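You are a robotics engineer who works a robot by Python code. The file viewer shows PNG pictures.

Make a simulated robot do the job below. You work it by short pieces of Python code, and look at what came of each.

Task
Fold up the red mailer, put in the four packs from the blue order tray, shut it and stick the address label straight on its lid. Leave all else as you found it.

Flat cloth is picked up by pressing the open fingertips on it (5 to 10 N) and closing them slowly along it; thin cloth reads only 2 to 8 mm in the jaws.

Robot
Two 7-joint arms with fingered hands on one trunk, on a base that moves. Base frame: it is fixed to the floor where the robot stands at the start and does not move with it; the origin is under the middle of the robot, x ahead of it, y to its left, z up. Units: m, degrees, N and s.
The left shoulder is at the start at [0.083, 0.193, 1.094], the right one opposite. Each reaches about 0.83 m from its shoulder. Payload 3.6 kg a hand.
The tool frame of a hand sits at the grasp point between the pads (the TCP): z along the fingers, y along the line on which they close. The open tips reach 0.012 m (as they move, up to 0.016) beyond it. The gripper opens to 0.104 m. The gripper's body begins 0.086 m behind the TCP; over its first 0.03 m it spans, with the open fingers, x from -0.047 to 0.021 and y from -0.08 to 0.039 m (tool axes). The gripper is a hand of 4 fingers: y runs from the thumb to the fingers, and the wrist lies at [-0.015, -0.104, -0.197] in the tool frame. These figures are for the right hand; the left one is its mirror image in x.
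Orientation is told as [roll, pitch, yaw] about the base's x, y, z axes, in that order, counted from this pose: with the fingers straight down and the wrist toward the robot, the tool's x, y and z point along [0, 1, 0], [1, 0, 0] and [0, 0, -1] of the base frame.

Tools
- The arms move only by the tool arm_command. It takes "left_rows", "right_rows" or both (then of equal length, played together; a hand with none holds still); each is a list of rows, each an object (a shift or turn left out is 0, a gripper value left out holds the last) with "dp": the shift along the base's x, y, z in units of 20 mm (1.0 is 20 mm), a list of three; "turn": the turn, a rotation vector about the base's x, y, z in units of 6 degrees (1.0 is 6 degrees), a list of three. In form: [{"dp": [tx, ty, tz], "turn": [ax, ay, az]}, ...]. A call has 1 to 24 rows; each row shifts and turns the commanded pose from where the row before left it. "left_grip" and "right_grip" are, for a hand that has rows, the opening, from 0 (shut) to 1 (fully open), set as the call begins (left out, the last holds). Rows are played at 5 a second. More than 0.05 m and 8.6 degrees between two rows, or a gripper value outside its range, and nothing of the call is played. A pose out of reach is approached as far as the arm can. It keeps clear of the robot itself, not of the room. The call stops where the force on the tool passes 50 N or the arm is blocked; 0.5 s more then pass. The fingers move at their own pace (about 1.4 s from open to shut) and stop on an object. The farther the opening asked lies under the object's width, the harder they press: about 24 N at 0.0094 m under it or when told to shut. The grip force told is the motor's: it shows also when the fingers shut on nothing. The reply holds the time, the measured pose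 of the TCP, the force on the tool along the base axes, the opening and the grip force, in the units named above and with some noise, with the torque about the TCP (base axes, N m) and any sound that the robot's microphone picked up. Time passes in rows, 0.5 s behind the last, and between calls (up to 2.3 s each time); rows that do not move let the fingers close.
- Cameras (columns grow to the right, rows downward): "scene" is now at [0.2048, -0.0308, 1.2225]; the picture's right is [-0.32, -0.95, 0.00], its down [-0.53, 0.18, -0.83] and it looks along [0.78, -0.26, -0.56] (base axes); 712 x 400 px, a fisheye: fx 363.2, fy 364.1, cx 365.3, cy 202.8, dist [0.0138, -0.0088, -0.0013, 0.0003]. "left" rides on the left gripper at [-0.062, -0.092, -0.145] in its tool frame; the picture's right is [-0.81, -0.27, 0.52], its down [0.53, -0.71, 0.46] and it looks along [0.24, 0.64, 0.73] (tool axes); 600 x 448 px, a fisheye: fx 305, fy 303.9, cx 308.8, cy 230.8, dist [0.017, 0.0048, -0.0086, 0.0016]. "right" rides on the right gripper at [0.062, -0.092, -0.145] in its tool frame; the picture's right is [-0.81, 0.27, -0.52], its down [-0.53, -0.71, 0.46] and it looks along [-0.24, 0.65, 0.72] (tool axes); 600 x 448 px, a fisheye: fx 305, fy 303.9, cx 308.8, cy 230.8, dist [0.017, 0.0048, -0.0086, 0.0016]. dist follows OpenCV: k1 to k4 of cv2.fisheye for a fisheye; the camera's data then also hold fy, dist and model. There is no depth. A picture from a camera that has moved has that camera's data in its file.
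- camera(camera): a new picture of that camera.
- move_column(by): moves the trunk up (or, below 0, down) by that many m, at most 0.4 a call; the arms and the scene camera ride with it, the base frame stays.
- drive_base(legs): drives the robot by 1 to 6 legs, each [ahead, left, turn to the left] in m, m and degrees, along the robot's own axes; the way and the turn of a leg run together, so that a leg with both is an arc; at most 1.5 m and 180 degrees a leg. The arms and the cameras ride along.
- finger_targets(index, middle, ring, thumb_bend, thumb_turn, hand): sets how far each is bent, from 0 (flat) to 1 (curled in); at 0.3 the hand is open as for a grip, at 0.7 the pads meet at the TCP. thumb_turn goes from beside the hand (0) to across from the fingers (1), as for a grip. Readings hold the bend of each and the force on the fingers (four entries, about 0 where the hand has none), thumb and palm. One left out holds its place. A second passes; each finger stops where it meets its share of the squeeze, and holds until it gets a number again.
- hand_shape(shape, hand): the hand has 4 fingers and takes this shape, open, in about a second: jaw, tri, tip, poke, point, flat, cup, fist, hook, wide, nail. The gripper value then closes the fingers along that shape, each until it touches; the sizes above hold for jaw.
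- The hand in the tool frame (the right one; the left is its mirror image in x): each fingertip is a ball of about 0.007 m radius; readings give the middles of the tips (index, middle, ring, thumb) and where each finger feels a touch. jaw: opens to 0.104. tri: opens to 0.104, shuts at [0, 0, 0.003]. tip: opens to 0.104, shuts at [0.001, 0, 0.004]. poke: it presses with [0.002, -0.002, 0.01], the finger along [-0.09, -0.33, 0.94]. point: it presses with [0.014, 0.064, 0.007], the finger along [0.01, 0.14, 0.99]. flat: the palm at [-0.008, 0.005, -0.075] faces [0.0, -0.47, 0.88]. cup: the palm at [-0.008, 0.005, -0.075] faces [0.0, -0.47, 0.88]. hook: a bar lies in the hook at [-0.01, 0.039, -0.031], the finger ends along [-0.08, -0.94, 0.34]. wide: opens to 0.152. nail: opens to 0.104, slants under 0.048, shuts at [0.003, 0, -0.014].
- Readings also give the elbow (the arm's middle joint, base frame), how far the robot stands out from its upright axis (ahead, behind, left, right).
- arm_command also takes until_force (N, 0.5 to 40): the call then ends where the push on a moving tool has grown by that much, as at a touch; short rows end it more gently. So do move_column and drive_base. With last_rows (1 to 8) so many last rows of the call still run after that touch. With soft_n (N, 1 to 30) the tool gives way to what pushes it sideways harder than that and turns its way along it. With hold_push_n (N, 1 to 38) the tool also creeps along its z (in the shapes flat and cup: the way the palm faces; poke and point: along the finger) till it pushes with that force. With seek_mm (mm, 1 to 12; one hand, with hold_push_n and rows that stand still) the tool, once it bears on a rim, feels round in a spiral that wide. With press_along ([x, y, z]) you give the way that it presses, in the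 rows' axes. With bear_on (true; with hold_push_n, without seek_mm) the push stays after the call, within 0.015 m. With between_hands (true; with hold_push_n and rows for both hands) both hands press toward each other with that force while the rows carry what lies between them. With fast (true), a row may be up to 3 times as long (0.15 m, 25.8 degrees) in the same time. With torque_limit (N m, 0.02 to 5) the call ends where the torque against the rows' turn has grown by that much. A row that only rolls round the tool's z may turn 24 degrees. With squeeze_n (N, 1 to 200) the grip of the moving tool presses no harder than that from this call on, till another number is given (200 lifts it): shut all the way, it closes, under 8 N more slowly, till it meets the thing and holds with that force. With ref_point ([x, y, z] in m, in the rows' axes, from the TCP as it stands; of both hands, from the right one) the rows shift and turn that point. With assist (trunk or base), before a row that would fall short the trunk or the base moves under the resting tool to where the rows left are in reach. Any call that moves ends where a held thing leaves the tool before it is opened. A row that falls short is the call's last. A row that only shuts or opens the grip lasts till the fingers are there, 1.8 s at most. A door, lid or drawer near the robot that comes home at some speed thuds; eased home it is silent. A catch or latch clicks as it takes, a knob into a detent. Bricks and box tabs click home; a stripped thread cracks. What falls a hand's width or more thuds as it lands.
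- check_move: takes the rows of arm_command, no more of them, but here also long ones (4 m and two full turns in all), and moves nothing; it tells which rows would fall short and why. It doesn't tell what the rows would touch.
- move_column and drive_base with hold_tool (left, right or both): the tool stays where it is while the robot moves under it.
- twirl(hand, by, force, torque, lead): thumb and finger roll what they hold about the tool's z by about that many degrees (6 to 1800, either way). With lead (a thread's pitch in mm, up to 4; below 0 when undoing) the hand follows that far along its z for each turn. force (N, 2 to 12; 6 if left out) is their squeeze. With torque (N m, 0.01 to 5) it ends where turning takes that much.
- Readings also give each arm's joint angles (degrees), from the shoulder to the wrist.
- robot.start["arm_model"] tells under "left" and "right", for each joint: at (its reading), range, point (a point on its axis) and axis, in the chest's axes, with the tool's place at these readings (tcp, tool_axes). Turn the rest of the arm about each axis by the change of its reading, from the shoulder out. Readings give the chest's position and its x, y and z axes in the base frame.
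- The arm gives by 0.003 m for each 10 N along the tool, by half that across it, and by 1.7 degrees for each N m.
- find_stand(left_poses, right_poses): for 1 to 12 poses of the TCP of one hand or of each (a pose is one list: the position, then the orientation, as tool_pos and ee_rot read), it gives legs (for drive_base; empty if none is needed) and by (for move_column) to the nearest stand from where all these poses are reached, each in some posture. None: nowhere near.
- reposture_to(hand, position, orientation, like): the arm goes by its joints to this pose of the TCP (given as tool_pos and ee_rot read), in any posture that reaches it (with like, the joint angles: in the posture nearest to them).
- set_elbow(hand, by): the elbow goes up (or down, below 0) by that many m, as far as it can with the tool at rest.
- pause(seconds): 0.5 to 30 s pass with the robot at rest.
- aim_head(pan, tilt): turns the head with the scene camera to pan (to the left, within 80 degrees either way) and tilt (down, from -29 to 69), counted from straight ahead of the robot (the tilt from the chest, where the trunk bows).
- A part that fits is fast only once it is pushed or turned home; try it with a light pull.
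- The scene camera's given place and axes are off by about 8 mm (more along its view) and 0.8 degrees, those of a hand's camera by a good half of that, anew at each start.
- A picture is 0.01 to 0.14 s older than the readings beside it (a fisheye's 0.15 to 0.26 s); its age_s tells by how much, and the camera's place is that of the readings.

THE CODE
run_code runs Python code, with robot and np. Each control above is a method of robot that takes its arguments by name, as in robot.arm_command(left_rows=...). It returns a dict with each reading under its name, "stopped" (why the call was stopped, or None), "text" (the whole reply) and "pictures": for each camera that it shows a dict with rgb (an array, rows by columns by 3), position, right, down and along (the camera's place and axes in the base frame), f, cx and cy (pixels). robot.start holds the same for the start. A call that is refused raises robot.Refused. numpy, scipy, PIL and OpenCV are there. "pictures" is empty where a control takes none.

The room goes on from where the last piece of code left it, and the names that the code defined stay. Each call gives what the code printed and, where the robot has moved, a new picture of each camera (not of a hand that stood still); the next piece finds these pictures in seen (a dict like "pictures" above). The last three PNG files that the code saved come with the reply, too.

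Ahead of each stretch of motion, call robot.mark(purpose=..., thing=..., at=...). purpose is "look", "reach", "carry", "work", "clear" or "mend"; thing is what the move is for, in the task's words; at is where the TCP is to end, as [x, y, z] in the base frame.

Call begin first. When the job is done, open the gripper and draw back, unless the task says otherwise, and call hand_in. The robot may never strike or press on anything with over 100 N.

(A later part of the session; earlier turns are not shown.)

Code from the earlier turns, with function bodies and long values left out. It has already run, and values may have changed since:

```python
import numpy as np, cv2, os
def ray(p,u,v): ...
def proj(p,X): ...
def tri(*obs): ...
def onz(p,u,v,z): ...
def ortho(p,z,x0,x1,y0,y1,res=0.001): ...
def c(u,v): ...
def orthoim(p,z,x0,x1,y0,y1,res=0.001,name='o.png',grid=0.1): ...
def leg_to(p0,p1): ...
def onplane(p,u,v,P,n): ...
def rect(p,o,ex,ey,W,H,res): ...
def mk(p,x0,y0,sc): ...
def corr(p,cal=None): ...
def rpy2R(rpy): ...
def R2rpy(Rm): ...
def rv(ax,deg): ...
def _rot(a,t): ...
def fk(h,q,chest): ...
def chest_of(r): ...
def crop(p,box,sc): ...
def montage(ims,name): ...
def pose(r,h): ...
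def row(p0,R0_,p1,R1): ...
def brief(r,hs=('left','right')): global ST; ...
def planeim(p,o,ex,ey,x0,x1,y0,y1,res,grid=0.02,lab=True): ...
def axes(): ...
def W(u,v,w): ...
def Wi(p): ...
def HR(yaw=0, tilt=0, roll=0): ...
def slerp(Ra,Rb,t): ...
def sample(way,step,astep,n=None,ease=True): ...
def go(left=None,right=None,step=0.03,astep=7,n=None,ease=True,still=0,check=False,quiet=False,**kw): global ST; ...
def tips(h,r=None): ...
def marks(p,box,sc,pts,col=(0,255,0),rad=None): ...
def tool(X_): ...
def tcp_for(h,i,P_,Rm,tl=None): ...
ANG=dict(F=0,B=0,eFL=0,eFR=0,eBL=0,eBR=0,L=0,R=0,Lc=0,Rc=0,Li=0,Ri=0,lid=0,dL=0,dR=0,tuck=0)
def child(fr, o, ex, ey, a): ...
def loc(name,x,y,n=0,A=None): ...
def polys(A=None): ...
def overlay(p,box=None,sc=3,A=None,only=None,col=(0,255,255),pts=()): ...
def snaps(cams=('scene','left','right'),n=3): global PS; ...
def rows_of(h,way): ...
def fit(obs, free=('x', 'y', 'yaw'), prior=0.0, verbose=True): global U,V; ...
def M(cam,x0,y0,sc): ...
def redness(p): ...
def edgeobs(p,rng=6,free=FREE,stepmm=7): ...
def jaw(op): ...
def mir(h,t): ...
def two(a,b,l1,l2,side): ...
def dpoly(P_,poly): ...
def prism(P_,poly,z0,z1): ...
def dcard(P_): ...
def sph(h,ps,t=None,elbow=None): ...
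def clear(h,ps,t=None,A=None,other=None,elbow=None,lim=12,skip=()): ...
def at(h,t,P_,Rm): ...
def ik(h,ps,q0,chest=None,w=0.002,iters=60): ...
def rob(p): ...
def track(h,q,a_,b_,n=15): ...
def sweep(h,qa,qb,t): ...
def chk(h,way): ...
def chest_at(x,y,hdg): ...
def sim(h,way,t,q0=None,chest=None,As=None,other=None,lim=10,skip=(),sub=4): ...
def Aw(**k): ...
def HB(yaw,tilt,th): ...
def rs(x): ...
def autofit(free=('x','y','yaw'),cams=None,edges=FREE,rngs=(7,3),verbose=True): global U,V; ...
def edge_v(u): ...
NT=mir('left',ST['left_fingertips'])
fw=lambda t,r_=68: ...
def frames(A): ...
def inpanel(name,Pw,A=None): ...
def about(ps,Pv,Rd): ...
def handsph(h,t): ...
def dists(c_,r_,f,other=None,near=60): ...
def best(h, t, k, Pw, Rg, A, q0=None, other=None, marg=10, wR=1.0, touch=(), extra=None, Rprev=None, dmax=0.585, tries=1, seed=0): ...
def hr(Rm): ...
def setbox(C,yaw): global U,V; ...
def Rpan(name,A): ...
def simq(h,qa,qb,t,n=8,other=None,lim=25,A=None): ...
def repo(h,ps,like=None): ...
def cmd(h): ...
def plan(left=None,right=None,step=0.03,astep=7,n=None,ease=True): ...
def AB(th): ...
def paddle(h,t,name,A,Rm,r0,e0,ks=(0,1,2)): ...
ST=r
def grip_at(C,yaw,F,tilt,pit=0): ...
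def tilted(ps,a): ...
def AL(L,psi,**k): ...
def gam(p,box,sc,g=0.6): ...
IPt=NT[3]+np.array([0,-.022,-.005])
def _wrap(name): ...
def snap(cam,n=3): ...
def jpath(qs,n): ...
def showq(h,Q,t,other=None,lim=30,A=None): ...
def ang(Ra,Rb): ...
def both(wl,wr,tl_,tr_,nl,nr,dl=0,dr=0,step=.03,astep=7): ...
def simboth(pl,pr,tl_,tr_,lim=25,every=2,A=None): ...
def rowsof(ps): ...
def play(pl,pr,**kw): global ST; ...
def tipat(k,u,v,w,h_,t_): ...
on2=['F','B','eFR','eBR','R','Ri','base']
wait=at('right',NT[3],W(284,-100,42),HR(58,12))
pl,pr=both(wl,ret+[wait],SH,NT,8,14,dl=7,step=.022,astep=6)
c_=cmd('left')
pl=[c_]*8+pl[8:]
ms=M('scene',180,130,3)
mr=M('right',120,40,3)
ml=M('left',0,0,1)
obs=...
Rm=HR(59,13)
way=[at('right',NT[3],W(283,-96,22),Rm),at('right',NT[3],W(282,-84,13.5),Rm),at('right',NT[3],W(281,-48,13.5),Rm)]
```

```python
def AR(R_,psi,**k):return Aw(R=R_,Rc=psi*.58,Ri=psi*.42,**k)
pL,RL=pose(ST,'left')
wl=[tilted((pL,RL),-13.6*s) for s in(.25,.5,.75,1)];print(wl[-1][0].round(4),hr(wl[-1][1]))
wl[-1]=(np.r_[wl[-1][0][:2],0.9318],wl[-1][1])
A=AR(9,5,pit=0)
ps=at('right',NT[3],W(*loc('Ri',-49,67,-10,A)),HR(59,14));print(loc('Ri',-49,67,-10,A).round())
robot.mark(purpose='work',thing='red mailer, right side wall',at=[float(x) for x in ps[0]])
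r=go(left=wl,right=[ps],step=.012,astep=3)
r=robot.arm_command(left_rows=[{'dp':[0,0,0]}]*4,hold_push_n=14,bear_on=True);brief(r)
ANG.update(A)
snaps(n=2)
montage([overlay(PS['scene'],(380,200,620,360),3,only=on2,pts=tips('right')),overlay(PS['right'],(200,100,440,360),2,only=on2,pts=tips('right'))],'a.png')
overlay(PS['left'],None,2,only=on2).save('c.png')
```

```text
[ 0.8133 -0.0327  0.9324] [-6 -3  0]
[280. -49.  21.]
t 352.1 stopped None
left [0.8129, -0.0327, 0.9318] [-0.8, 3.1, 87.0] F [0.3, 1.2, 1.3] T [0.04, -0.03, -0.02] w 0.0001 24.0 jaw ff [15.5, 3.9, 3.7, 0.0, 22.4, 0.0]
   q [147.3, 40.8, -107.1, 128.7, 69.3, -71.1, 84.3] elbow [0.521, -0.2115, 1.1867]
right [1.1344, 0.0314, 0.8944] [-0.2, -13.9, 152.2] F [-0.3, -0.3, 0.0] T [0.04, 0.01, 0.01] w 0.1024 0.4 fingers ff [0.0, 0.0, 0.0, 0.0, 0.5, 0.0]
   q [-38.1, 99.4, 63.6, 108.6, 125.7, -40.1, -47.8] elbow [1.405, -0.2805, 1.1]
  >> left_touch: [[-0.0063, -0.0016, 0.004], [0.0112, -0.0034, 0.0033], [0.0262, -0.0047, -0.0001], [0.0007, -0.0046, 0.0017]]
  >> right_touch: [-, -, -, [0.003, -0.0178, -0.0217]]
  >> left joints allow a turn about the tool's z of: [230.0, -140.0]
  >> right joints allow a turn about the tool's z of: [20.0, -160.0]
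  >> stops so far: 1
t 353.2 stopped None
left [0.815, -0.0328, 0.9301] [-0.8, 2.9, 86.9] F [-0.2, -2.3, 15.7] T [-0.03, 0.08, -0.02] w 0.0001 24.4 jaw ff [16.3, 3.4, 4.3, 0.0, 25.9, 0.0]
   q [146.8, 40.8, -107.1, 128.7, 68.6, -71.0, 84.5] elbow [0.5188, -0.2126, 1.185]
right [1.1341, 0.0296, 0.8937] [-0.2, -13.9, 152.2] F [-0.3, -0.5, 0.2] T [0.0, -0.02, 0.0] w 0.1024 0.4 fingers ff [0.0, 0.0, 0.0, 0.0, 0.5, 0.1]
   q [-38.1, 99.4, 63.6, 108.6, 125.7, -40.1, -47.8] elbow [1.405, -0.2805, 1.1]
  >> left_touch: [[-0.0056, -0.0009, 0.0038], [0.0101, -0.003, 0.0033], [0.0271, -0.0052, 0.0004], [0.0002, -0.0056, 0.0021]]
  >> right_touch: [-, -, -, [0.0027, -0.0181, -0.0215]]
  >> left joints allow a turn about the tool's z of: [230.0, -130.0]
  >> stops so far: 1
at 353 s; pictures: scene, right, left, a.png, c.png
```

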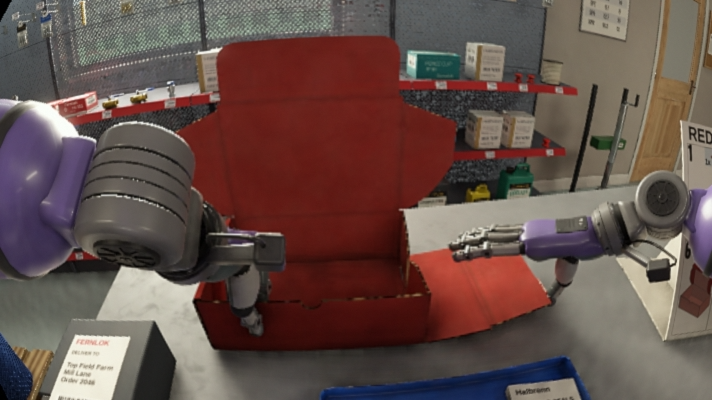

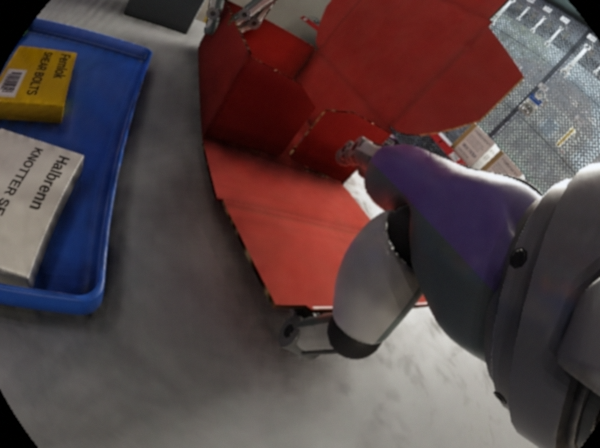

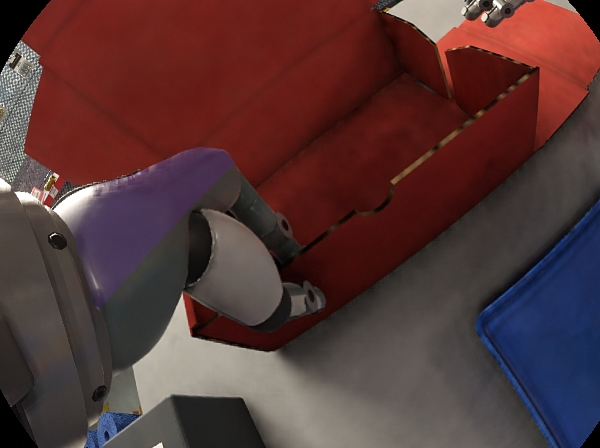

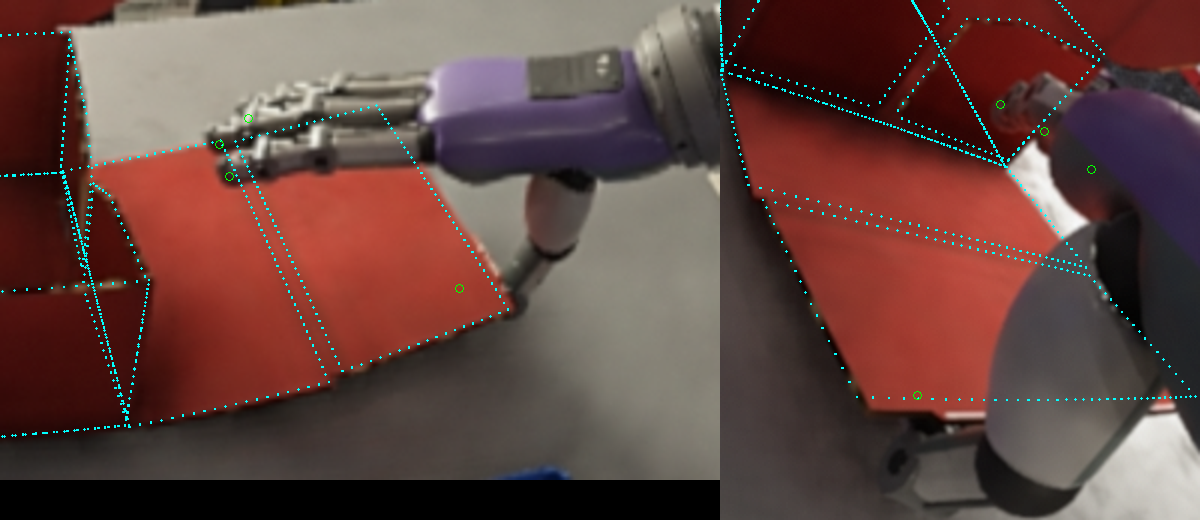

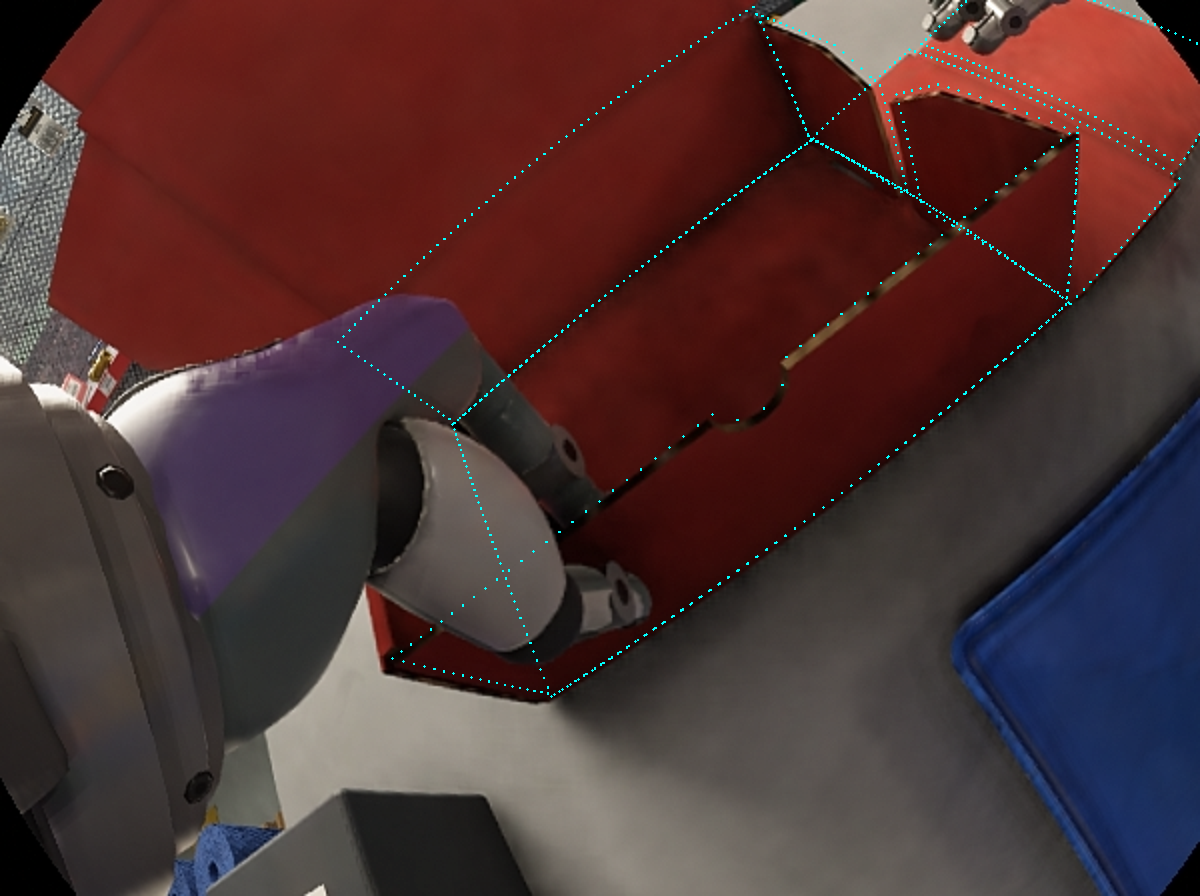

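```python
ANG.update(eFR=95,eBR=95)
oH=sph('left',pose(ST,'left'),elbow=ST['left_elbow'])
# R, psi, v, s, heading, tilt
seq=[(20,12,-49,66,59,17),(33,20,-48,65,60,20),(48,26,-44,64,64,24),(64,26,-37,63,70,24),(78,26,-29,62,75,21),(90,26,-22,62,78,18),(90,40,-21,62,78,14),(90,55,-21,62,78,10),(90,75,-21,62,78,4),(90,90,-21,63,78,-1),(90,98,-21,63,78,-5)]
AsR=[AR(s_[0],s_[1]) for s_ in seq]
wR=[at('right',NT[3],W(*loc('Ri',v_,s_,-10,A)),HR(h_,t_)) for A,(_,_,v_,s_,h_,t_) in zip(AsR,seq)]
wI=[at('right',IPt,W(75,-23,72),HR(79,-4)),at('right',IPt,W(71,-23,54),HR(80,0))]
AsI=[Aw(R=90,Rc=75,Ri=40),Aw(R=90,Rc=88,Ri=44)]
sim('right',wR+wI,NT,As=AsR+AsI,other=oH,lim=22,skip=('base',))
print(chk('right',wR+wI))
```

```text
0 [-35  99  66 110 127 -42 -45] err 0 d 0.392 [ 1.41 -0.29  1.11] {'th-Ri': 6, 't3-Ri': 0}
1 [-32 100  68 112 128 -42 -41] err 0 d 0.385 [ 1.4  -0.28  1.11] {'th-Ri': 9, 't3-Ri': 0}
2 [-32 104  71 111 134 -40 -43] err 0 d 0.387 [ 1.39 -0.26  1.12] {'th-Ri': 10, 't3-Ri': 0}
3 [-33 111  73 108 139 -42 -45] err 0 d 0.400 [ 1.37 -0.23  1.14] {'th-Ri': 10, 't3-Ri': 0}
4 [-33 120  74 104 140 -44 -45] err 0 d 0.416 [ 1.35 -0.2   1.16] {'th-Ri': 10, 't3-Ri': 0}
5 [-33 127  74 101 139 -45 -44] err 0 d 0.429 [ 1.32 -0.17  1.17] {'th-Ri': 9, 't3-Ri': 0}
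6 [-31 131  71 100 137 -45 -40] err 0 d 0.432 [ 1.3  -0.16  1.18] {'th-Ri': 8, 't3-Ri': 0}
7 [-30 135  69  99 134 -45 -37] err 0 d 0.434 [ 1.29 -0.15  1.19] {'th-Ri': 7, 't3-Ri': 0}
8 [-29 141  66  98 131 -45 -32] err 0 d 0.439 [ 1.26 -0.14  1.2 ] {'th-Ri': 4, 't3-Ri': 0}
9 [-28 145  63  96 130 -46 -30] err 0 d 0.444 [ 1.24 -0.13  1.21] {'th-Ri': 3, 't3-Ri': 0, 'f0-hand': 21}
10 [-30 147  64  95 126 -49 -27] err 0 d 0.449 [ 1.23 -0.12  1.2 ] {'th-Ri': 2, 't3-Ri': 0, 'f0-hand': 20}
11 [-32 147  64  95 125 -47 -29] err 0 d 0.448 [ 1.23 -0.12  1.19] {'th-Ri': -5, 't3-Ri': -1, 'f0-hand': 21}
12 [-36 145  65  97 125 -43 -32] err 0 d 0.443 [ 1.24 -0.12  1.18] {'th-Ri': -2, 't3-Ri': 10, 'f0-hand': 19}
every row is in reach
at 353 s; pictures: scene
```

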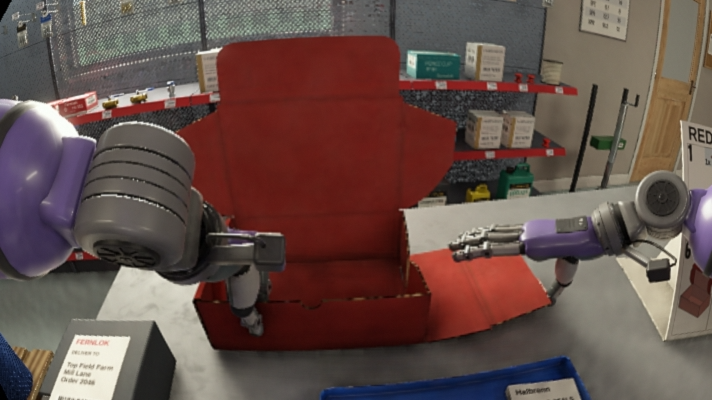

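```python
robot.mark(purpose='work',thing='red mailer, right side wall',at=[float(x) for x in wR[5][0]])
r=go(right=wR[:6],step=.014,astep=4,until_force=7)
print(Wi(tips('right')).round(),ST['left_force'],ST['left_torque'])
ANG.update(AsR[5])
snaps(n=2)
on3=['F','eFR','eBR','R','Rc','Ri']
montage([overlay(PS['scene'],(300,120,560,370),3,only=on3,pts=tips('right')),overlay(PS['right'],(100,0,440,400),2,only=on3,pts=tips('right'))],'a.png')
overlay(PS['left'],(300,0,600,224),3,only=on3).save('c.png')
```

```text
t 363.5 stopped None
right [0.9519, 0.0417, 1.0239] [-0.1, -18.1, 170.9] F [1.7, 0.3, 1.0] T [0.01, 0.01, 0.01] w 0.1029 0.9 fingers ff [0.0, 0.0, 0.1, 0.1, 1.7, 0.0]
   q [-33.1, 126.6, 75.4, 100.6, 138.2, -45.7, -42.8] elbow [1.3219, -0.1694, 1.1613]
  >> left_touch: [[-0.0061, -0.0012, 0.0036], [0.0104, -0.0029, 0.0025], [0.0273, -0.0054, -0.0001], [-0.0002, -0.0052, 0.0026]]
  >> right_touch: [-, -, -, [0.009, -0.0165, -0.0078]]
  >> right joints allow a turn about the tool's z of: [40.0, -60.0]
  >> stops so far: 1
[[ -6.  -7. 194.]
 [-11.  17. 193.]
 [  2.  37. 195.]
 [103. -20. 150.]] [-1.4, 0.9, 14.7] [-0.03, 0.03, -0.01]
at 364 s; pictures: scene, right, a.png, c.png
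```

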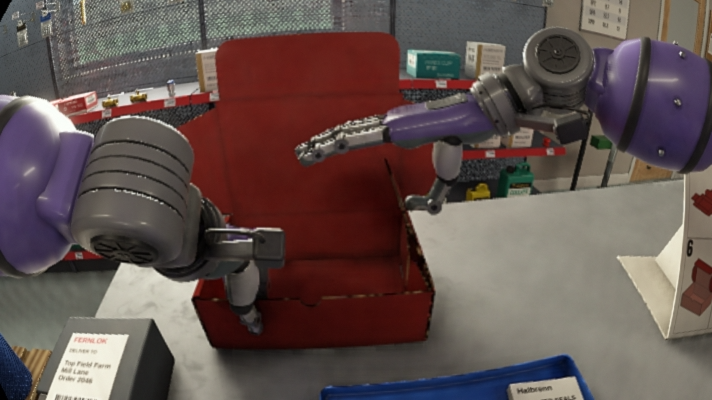

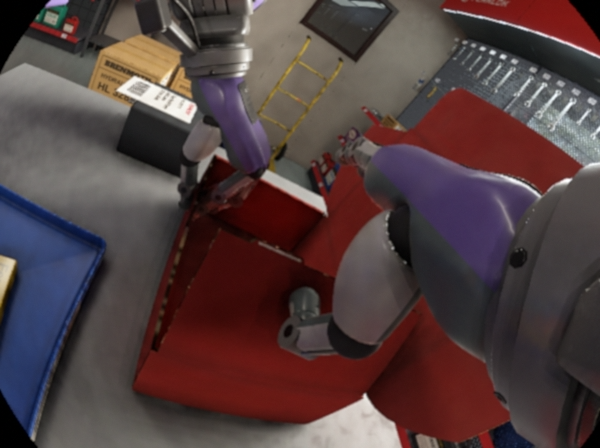

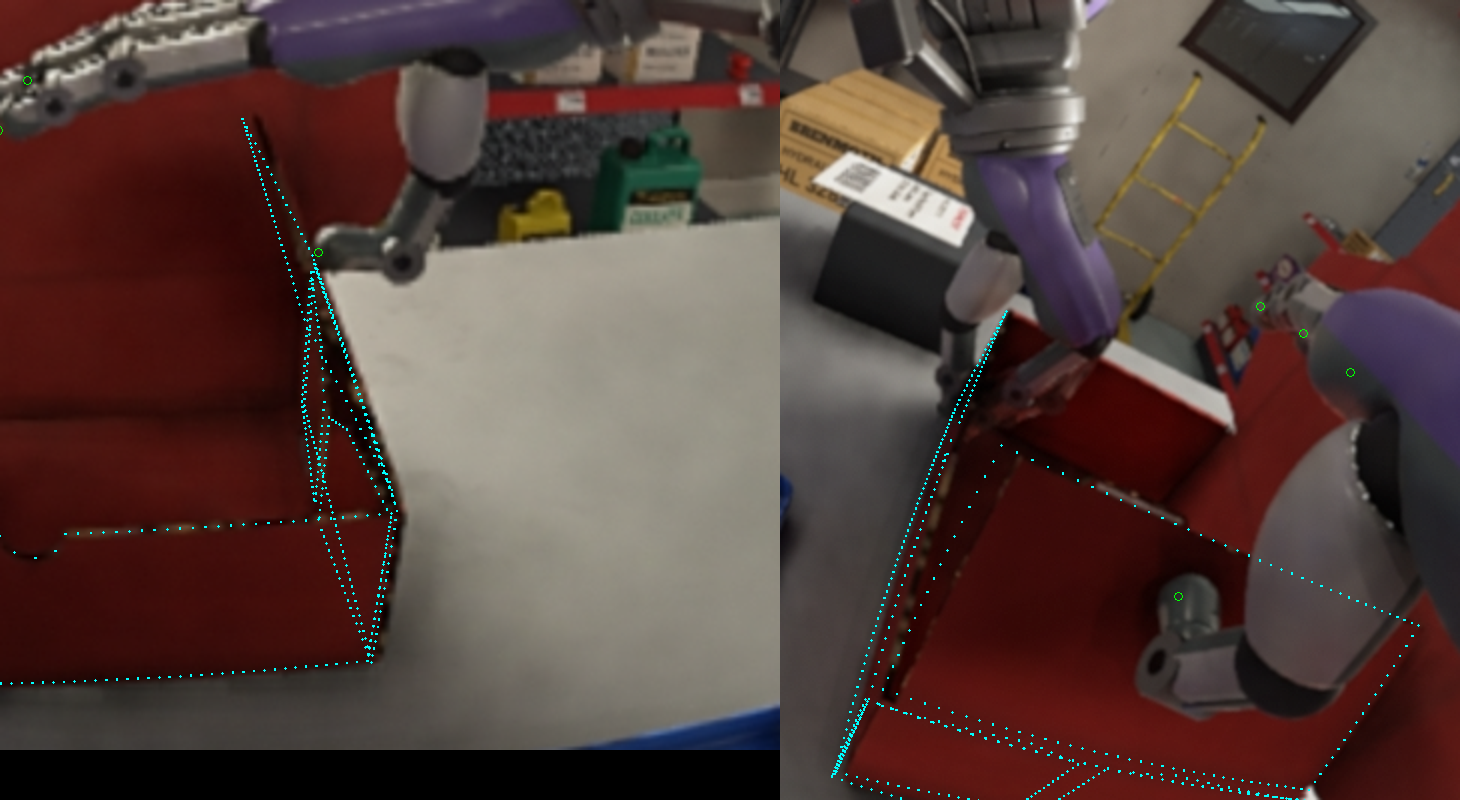

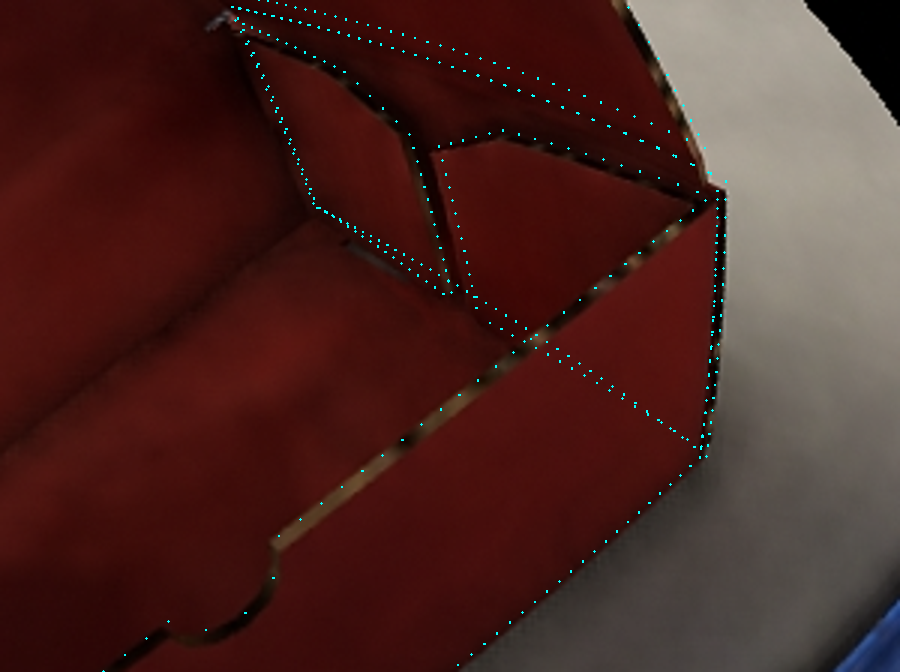

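```python
robot.mark(purpose='work',thing='red mailer, right inner wall',at=[float(x) for x in wI[-1][0]])
r=go(right=wR[6:]+wI,step=.013,astep=4,until_force=7)
print(Wi(tips('right')).round(),ST['left_force'],ST['left_torque'])
ANG.update(AsI[-1])
snaps(n=2)
montage([overlay(PS['scene'],(260,150,520,370),3,only=on3,pts=tips('right')),overlay(PS['right'],(100,40,440,440),2,only=on3,pts=tips('right'))],'a.png')
overlay(PS['left'],(300,0,600,224),3,only=on3).save('c.png')
```

```text
t 369.1 stopped None
right [0.9017, 0.0363, 0.9199] [0.3, 0.4, 173.1] F [-1.7, -0.1, 2.8] T [-0.01, -0.17, -0.03] w 0.1024 1.6 fingers ff [0.0, 0.0, 0.0, 0.0, 2.6, 0.0]
   q [-35.3, 144.2, 66.7, 97.2, 123.8, -44.7, -29.7] elbow [1.2417, -0.1162, 1.1728]
  >> left_touch: [[-0.0056, -0.0008, 0.0041], [0.0114, -0.0027, 0.0026], [0.0266, -0.0054, -0.0008], [0.0012, -0.0047, 0.0017]]
  >> right_touch: [-, -, -, [-0.0014, -0.0475, -0.0131]]
  >> right joints allow a turn about the tool's z of: [20.0, -20.0]
  >> stops so far: 1
[[-68. -11.  61.]
 [-74.  13.  57.]
 [-63.  34.  60.]
 [ 49. -21.  53.]] [0.1, 1.0, 12.6] [0.01, 0.01, 0.01]
at 369 s; pictures: scene, right, a.png, c.png
```

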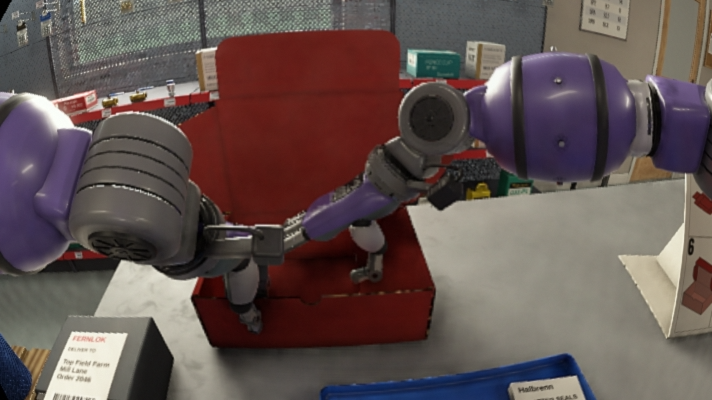

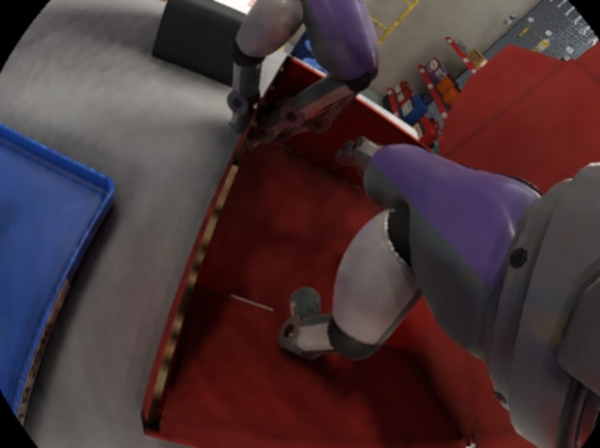

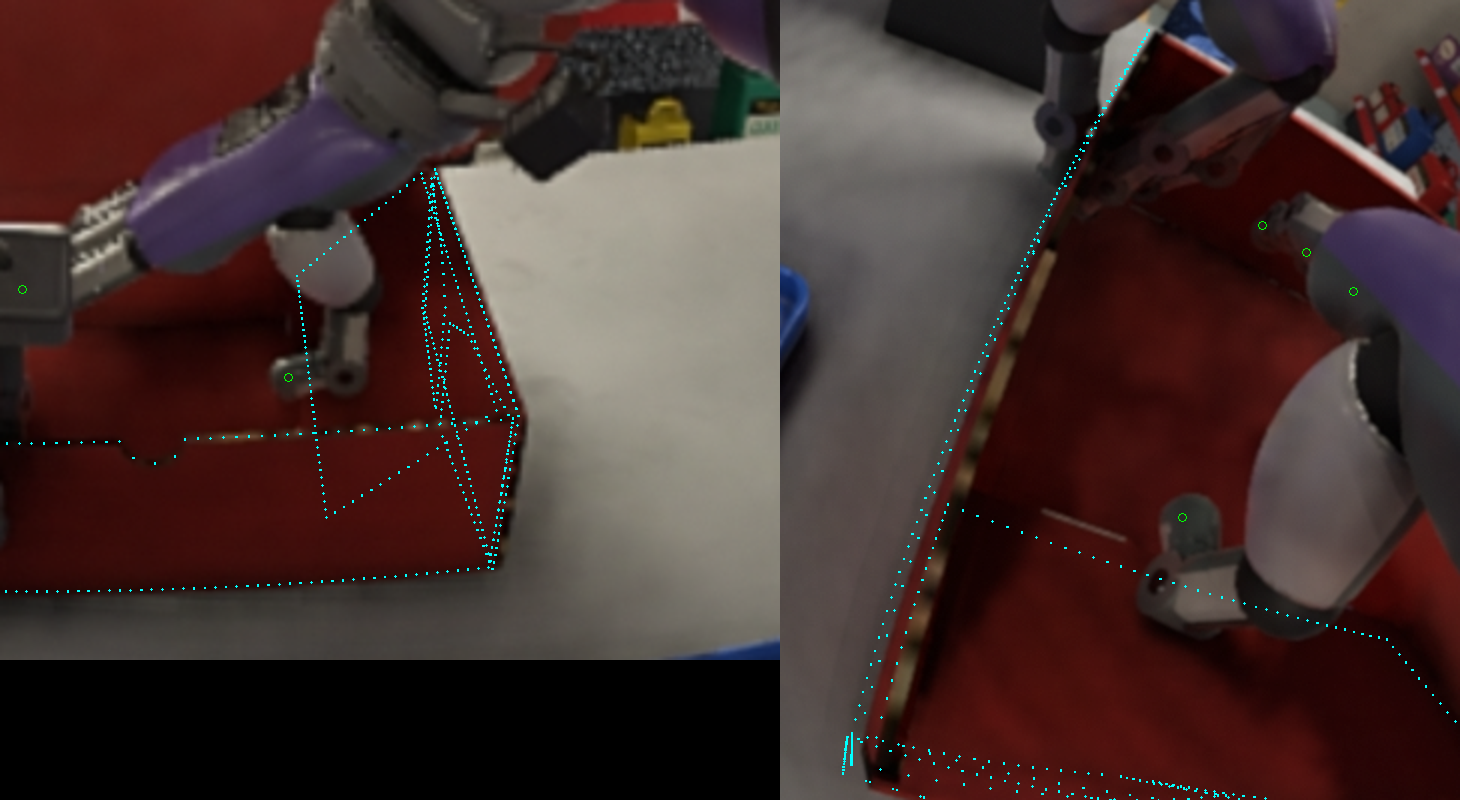

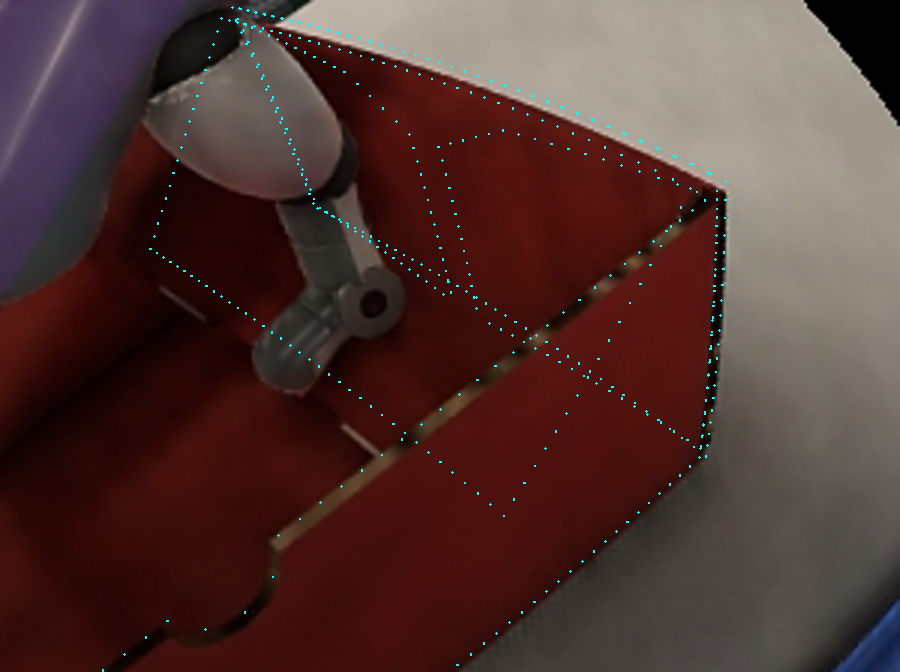

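```python
r=robot.hand_shape(shape='jaw',hand='right');brief(r,['right']);print(Wi(tips('right')).round(),Wi(pose(ST,'right')[0]).round())
ANG.update(R=86,Rc=85,Ri=35)
way=[(W(34,-15,78),HR(82,0)),(W(58,-10,107),HR(85,0)),(W(112,-5,109),HR(89,0)),(W(124,-4,92),HR(90,0)),(W(123,-4,58),HR(90,0)),(W(123,-4,36),HR(90,0))]
sim('right',way,jaw(.063),other=oH,lim=22,skip=('base',))
txt=chk('right',way);print(txt)
if txt.startswith('every'):
    robot.mark(purpose='work',thing='red mailer, right inner wall tabs',at=[float(x) for x in way[-1][0]])
    r=go(right=way,step=.02,astep=4,right_grip=0.6,squeeze_n=200)
    print(Wi(tips('right')).round(),ST['left_force'],ST['left_torque'])
    ANG.update(R=88,Rc=88,Ri=62)
    snaps(n=2)
    montage([overlay(PS['scene'],(300,150,560,370),3,only=on3,pts=tips('right')),overlay(PS['right'],(100,40,440,440),2,only=on3,pts=tips('right'))],'a.png')
    gam(PS['left'],(330,0,600,200),4,.6).save('c.png')
```

```text
t 370.1 stopped None
right [0.9013, 0.036, 0.9171] [0.3, 0.1, 173.0] F [-2.3, -0.8, 0.1] T [0.0, 0.01, -0.01] w 0.0994 0.1 jaw ff [0.0, 0.0, 0.0, 0.0, 2.3, 0.0]
   q [-35.6, 144.0, 66.8, 97.3, 123.8, -44.3, -29.9] elbow [1.2407, -0.1162, 1.1658]
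  >> left_touch: [[-0.0062, -0.0004, 0.0041], [0.0105, -0.003, 0.0029], [0.0274, -0.005, -0.0004], [0.001, -0.0052, 0.0023]]
  >> right_touch: [-, -, -, [-0.0077, -0.0598, 0.0083]]
  >> stops so far: 1
[[-32. -12.  33.]
 [-30.   6.  31.]
 [-28.  22.  36.]
 [ 81. -23.  32.]] [ 28. -16.  35.]
0 [-33 143  70  95 128 -51 -33] err 0 d 0.448 [ 1.25 -0.12  1.18] {'th-Ri': 14, 't3-Ri': 5}
1 [-32 141  73  92 131 -58 -39] err 0 d 0.460 [ 1.26 -0.13  1.18] {'t3-Ri': 20}
2 [-33 136  74  89 134 -66 -49] err 0 d 0.470 [ 1.28 -0.14  1.17] {}
3 [-35 134  74  89 133 -66 -52] err 0 d 0.470 [ 1.29 -0.14  1.16] {'t2-Ri': 14, 'f1-Ri': 21, 'f0-Ri': 22, 't1-Ri': 11, 't0-Ri': 12}
4 [-38 134  73  90 132 -62 -54] err 0 d 0.464 [ 1.29 -0.14  1.15] {'t2-Ri': -1, 'f1-Ri': -8, 'f2-Ri': -5, 'f0-Ri': -8, 't1-Ri': 3, 't0-Ri': 2}
5 [-40 133  72  91 131 -59 -55] err 0 d 0.462 [ 1.29 -0.14  1.14] {'palm-Rc': 19, 't2-Ri': 19, 'f1-Ri': -8, 'f2-Ri': -5, 'palm-Ri': 17, 'f0-Ri': -8, 't0-Ri': 22}
every row is in reach
t 373.2 stopped None
right [0.9959, 0.0526, 0.9194] [0.0, 0.3, -176.8] F [1.5, -0.6, 1.0] T [0.0, -0.06, -0.04] w 0.0586 0.1 jaw ff [0.0, 0.0, 0.0, 0.1, 2.4, 0.0]
   q [-39.5, 133.4, 71.2, 90.8, 131.1, -59.7, -55.2] elbow [1.294, -0.1393, 1.1399]
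  >> left_touch: [[-0.0056, -0.0013, 0.0046], [0.0106, -0.0034, 0.0031], [0.0268, -0.0061, 0.0005], [0.0013, -0.0048, 0.0015]]
  >> right_touch: [-, -, -, [0.0036, -0.038, 0.0111]]
  >> right joints allow a turn about the tool's z of: [130.0, -40.0]
  >> stops so far: 1
[[ 86. -11.  33.]
 [ 85.   6.  33.]
 [ 84.  23.  37.]
 [159.  -5.  35.]] [-3.1, -1.1, 14.4] [-0.04, 0.06, 0.03]
at 373 s; pictures: scene, right, a.png, c.png
```

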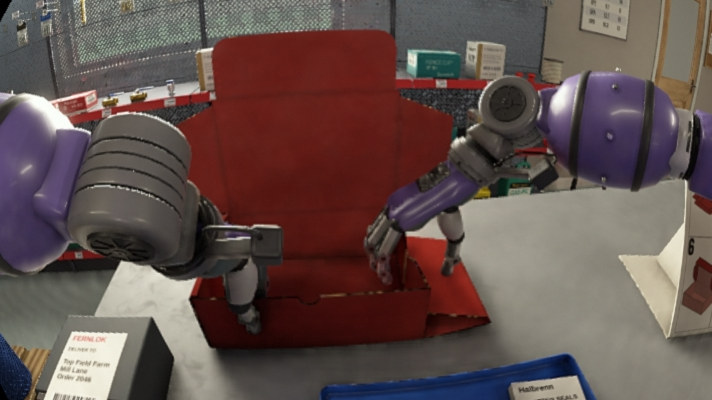

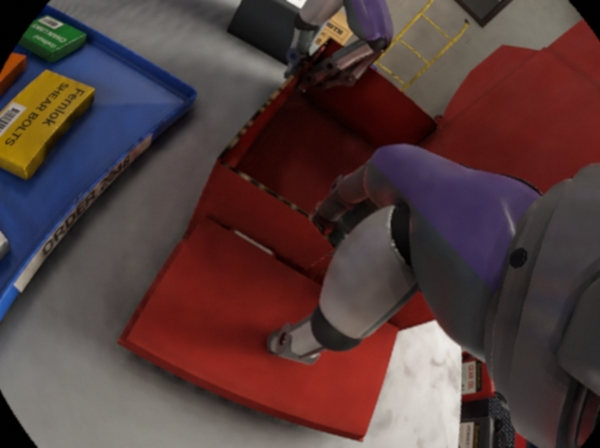

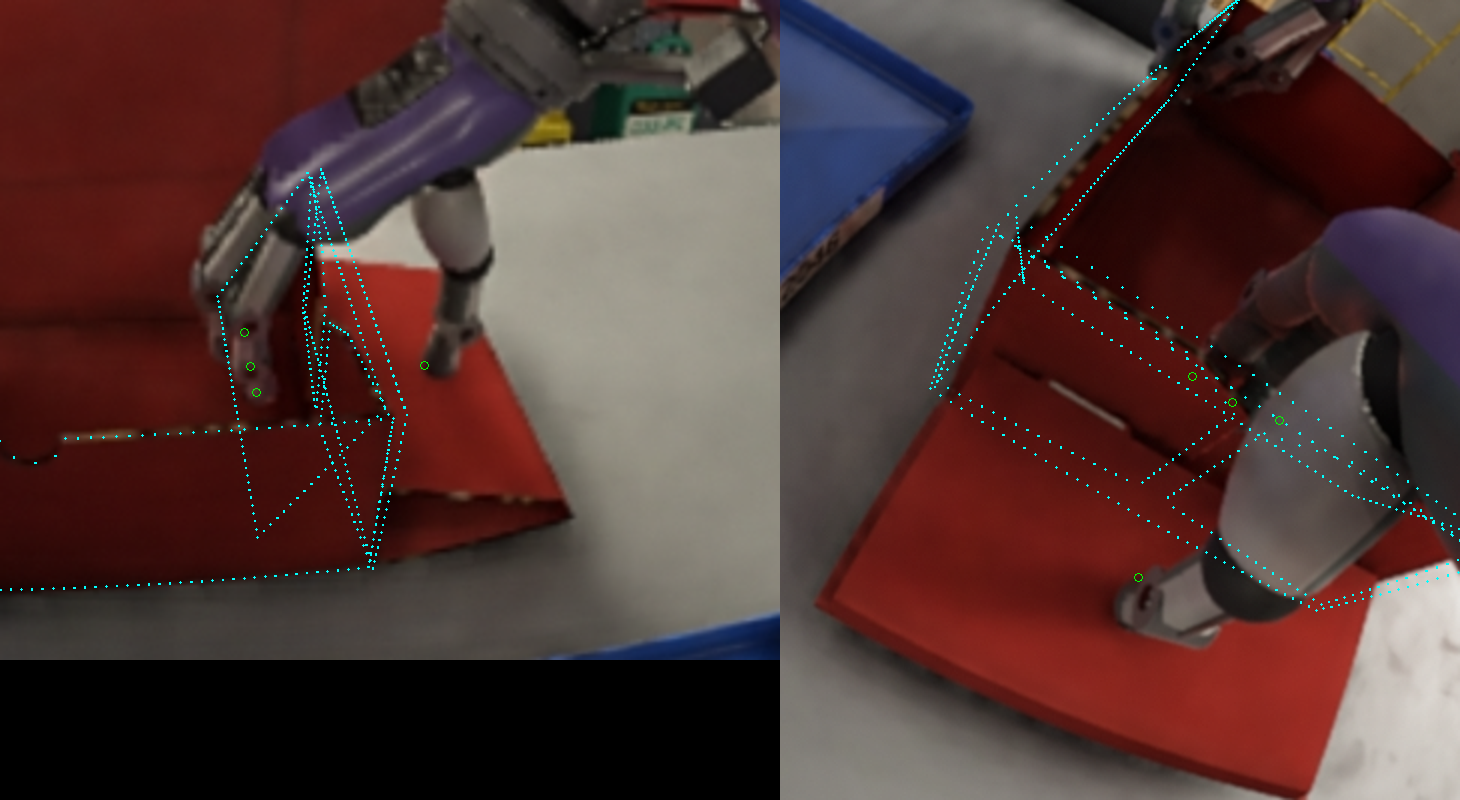

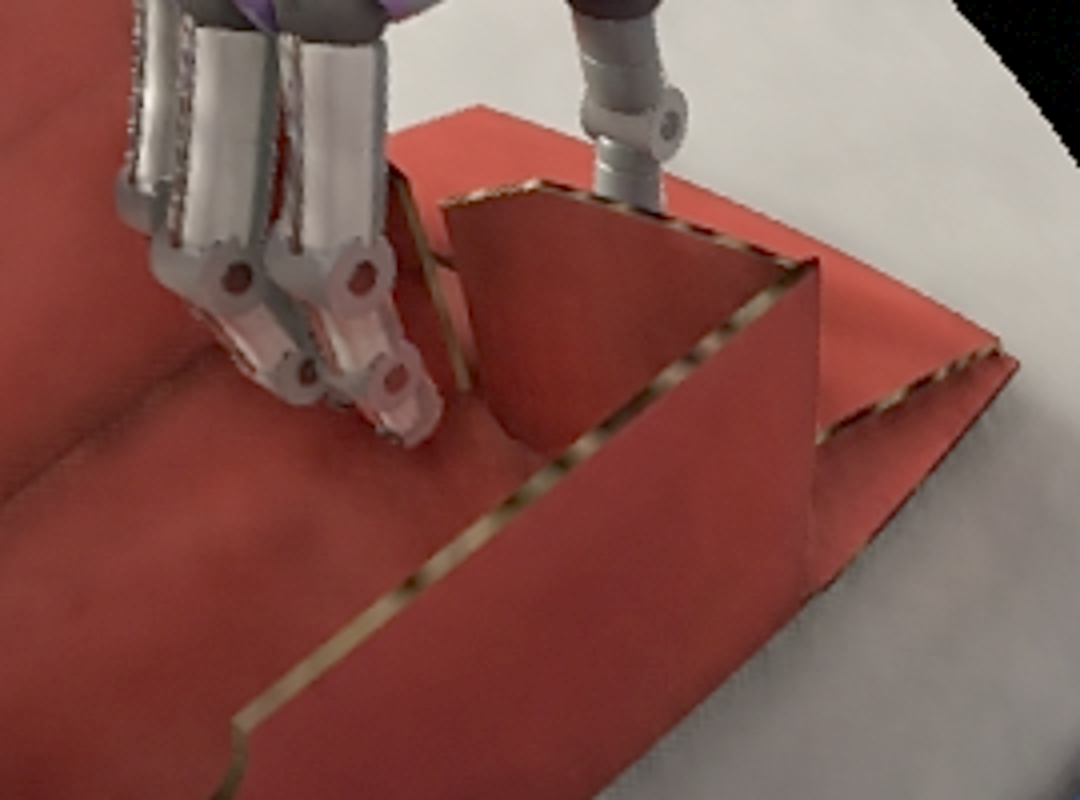

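```python
ml=M('left',330,0,4);m1=M('right',0,0,1);ms=M('scene',300,150,3)
ANG.update(R=15,Rc=95,Ri=60)
fit([(ml(1018,366),'R',-82.5,83),(ml(998,342),'Ri',-79,0),(ml(480,104),'Ri',79,0),(ml(820,440),'Ri',(-79,0),(-76,77.5)),(m1(119,343),'R',-82.5,83),(m1(208,218),'Ri',-76,77.5),(m1(363,440),'R',82.5,83),(ms(571,517),'R',-82.5,83),(ms(400,493),'Ri',(-79,0),(-76,77.5)),
 (ml(818,260),'F',122,81),(ml(236,718),'F',11,81),(m1(219,161),'F',122,81),(ms(392,415),'F',122,81)],free=('x','y','yaw','R','Rc','Ri'),prior=.02)
print(loc('Ri',0,0).round(),loc('Ri',0,77.5).round(),inpanel('Ri',tips('right')[3]).round(),Wi(tips('right')).round())
montage([overlay(PS['scene'],(360,200,520,360),4,only=on3,pts=tips('right')),overlay(PS['right'],(100,140,420,448),2,only=on3,pts=tips('right'))],'a.png')
gam(PS['right'],(170,140,350,300),5,.55).save('b.png')
```

```text
{'C': array([0.8674, 0.0503, 0.8822]), 'yaw': np.float64(94.83547521349038)} {'R': np.float64(6.6), 'Rc': np.float64(126.6), 'Ri': np.float64(33.5)} res [-1.7 -2.8 -1.8 -0.8 -3.2  0.4 -1.  -3.6 -0.1 -9.2 -0.2 -1.8  0.6 -2.5  0.1  0.7 -2.9 -3.6  0.3 -0.8 -1.  -7.3 -2.7 -1.4]
[201.   0.  15.] [126.   0.  32.] [-10.  42. -11.] [[ 90. -14.  33.]
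 [ 90.   3.  33.]
 [ 90.  20.  37.]
 [163. -10.  35.]]
at 373 s; pictures: a.png, b.png
```

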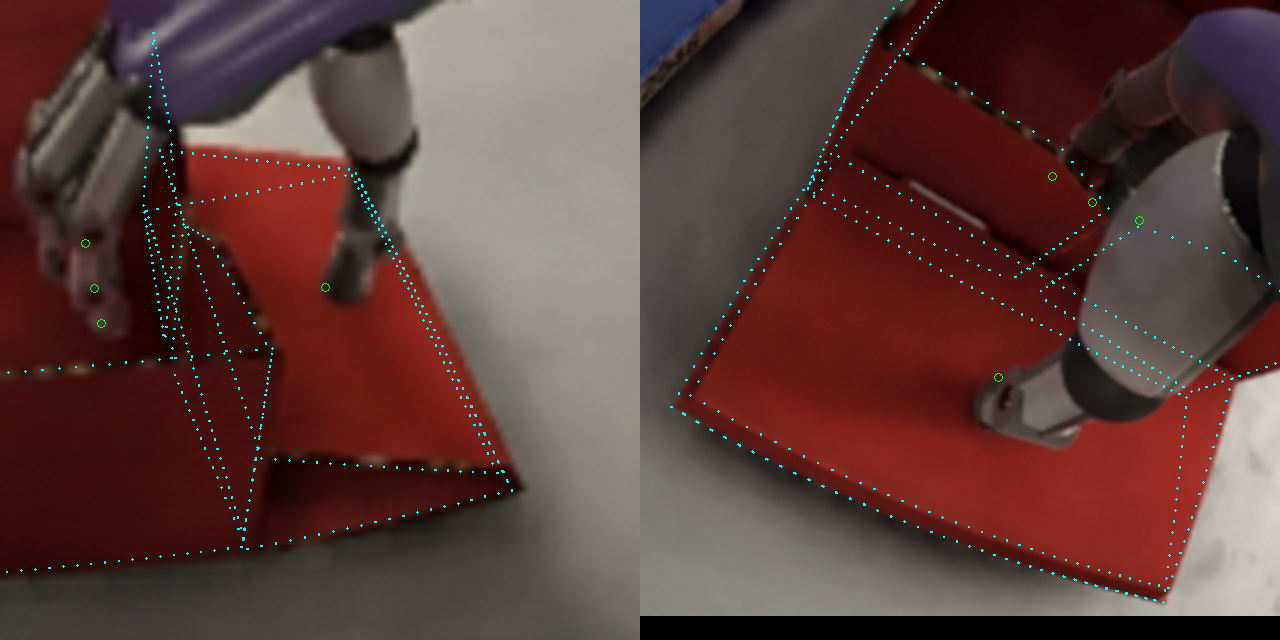

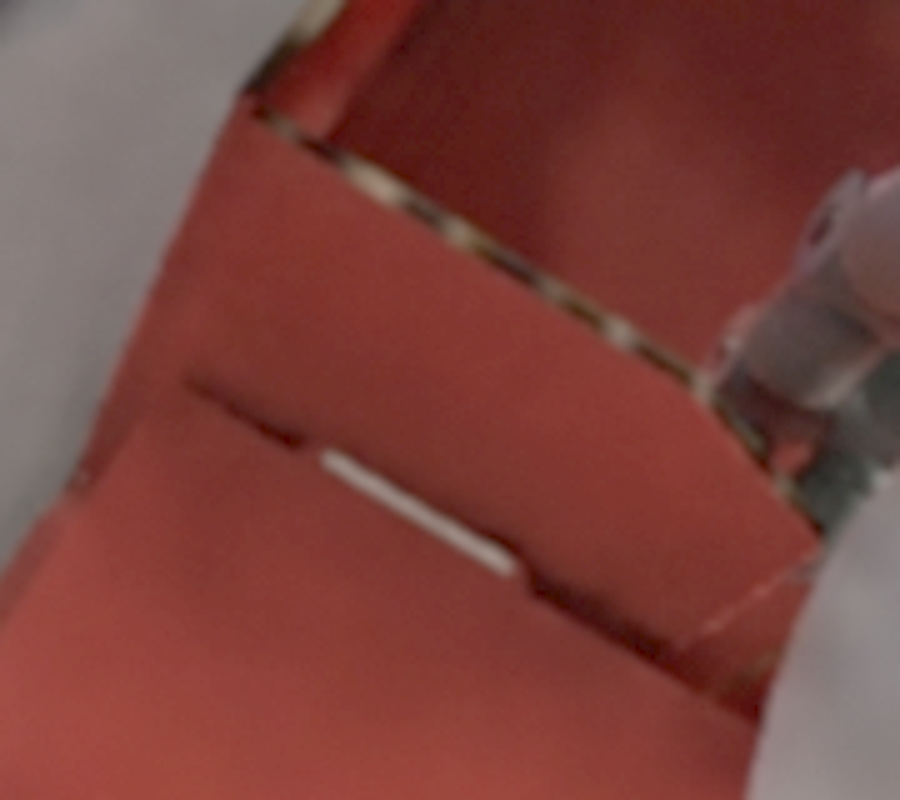

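```python
Rm=HR(89,0)
way=[(W(131,-7,48),Rm),(W(134,-7,66),Rm)]
robot.mark(purpose='mend',thing='red mailer, right side wall',at=[float(x) for x in way[-1][0]])
r=go(right=way,n=7,right_grip=0.78)
print(Wi(tips('right')).round(),ST['left_force'],ST['left_torque'])
snaps(n=1)
montage([gam(PS['scene'],(360,200,520,360),4),gam(PS['right'],(100,140,420,448),2)],'a.png')
gam(PS['left'],(330,0,600,200),4,.6).save('c.png')
```

```text
t 375.1 stopped None
right [1.001, 0.0551, 0.9477] [-0.2, -0.4, -176.2] F [-0.5, 0.3, -0.4] T [-0.04, 0.0, 0.02] w 0.0808 0.1 jaw ff [0.0, 0.0, 0.1, 0.0, 0.6, 0.1]
   q [-37.3, 133.2, 72.6, 89.1, 133.2, -63.3, -55.7] elbow [1.2946, -0.1431, 1.1532]
  >> left_touch: [[-0.0071, -0.0023, 0.0037], [0.0103, -0.0045, 0.0034], [0.0276, -0.0063, 0.0007], [0.0006, -0.005, 0.0027]]
  >> right_touch: [-, -, -, [0.0005, -0.0429, 0.0079]]
  >> right joints allow a turn about the tool's z of: [130.0, -40.0]
  >> stops so far: 1
[[ 85. -12.  62.]
 [ 86.   6.  62.]
 [ 86.  22.  66.]
 [182.  -8.  62.]] [-3.9, -1.6, 15.1] [-0.06, 0.02, -0.01]
at 375 s; pictures: scene, right, a.png, c.png
```

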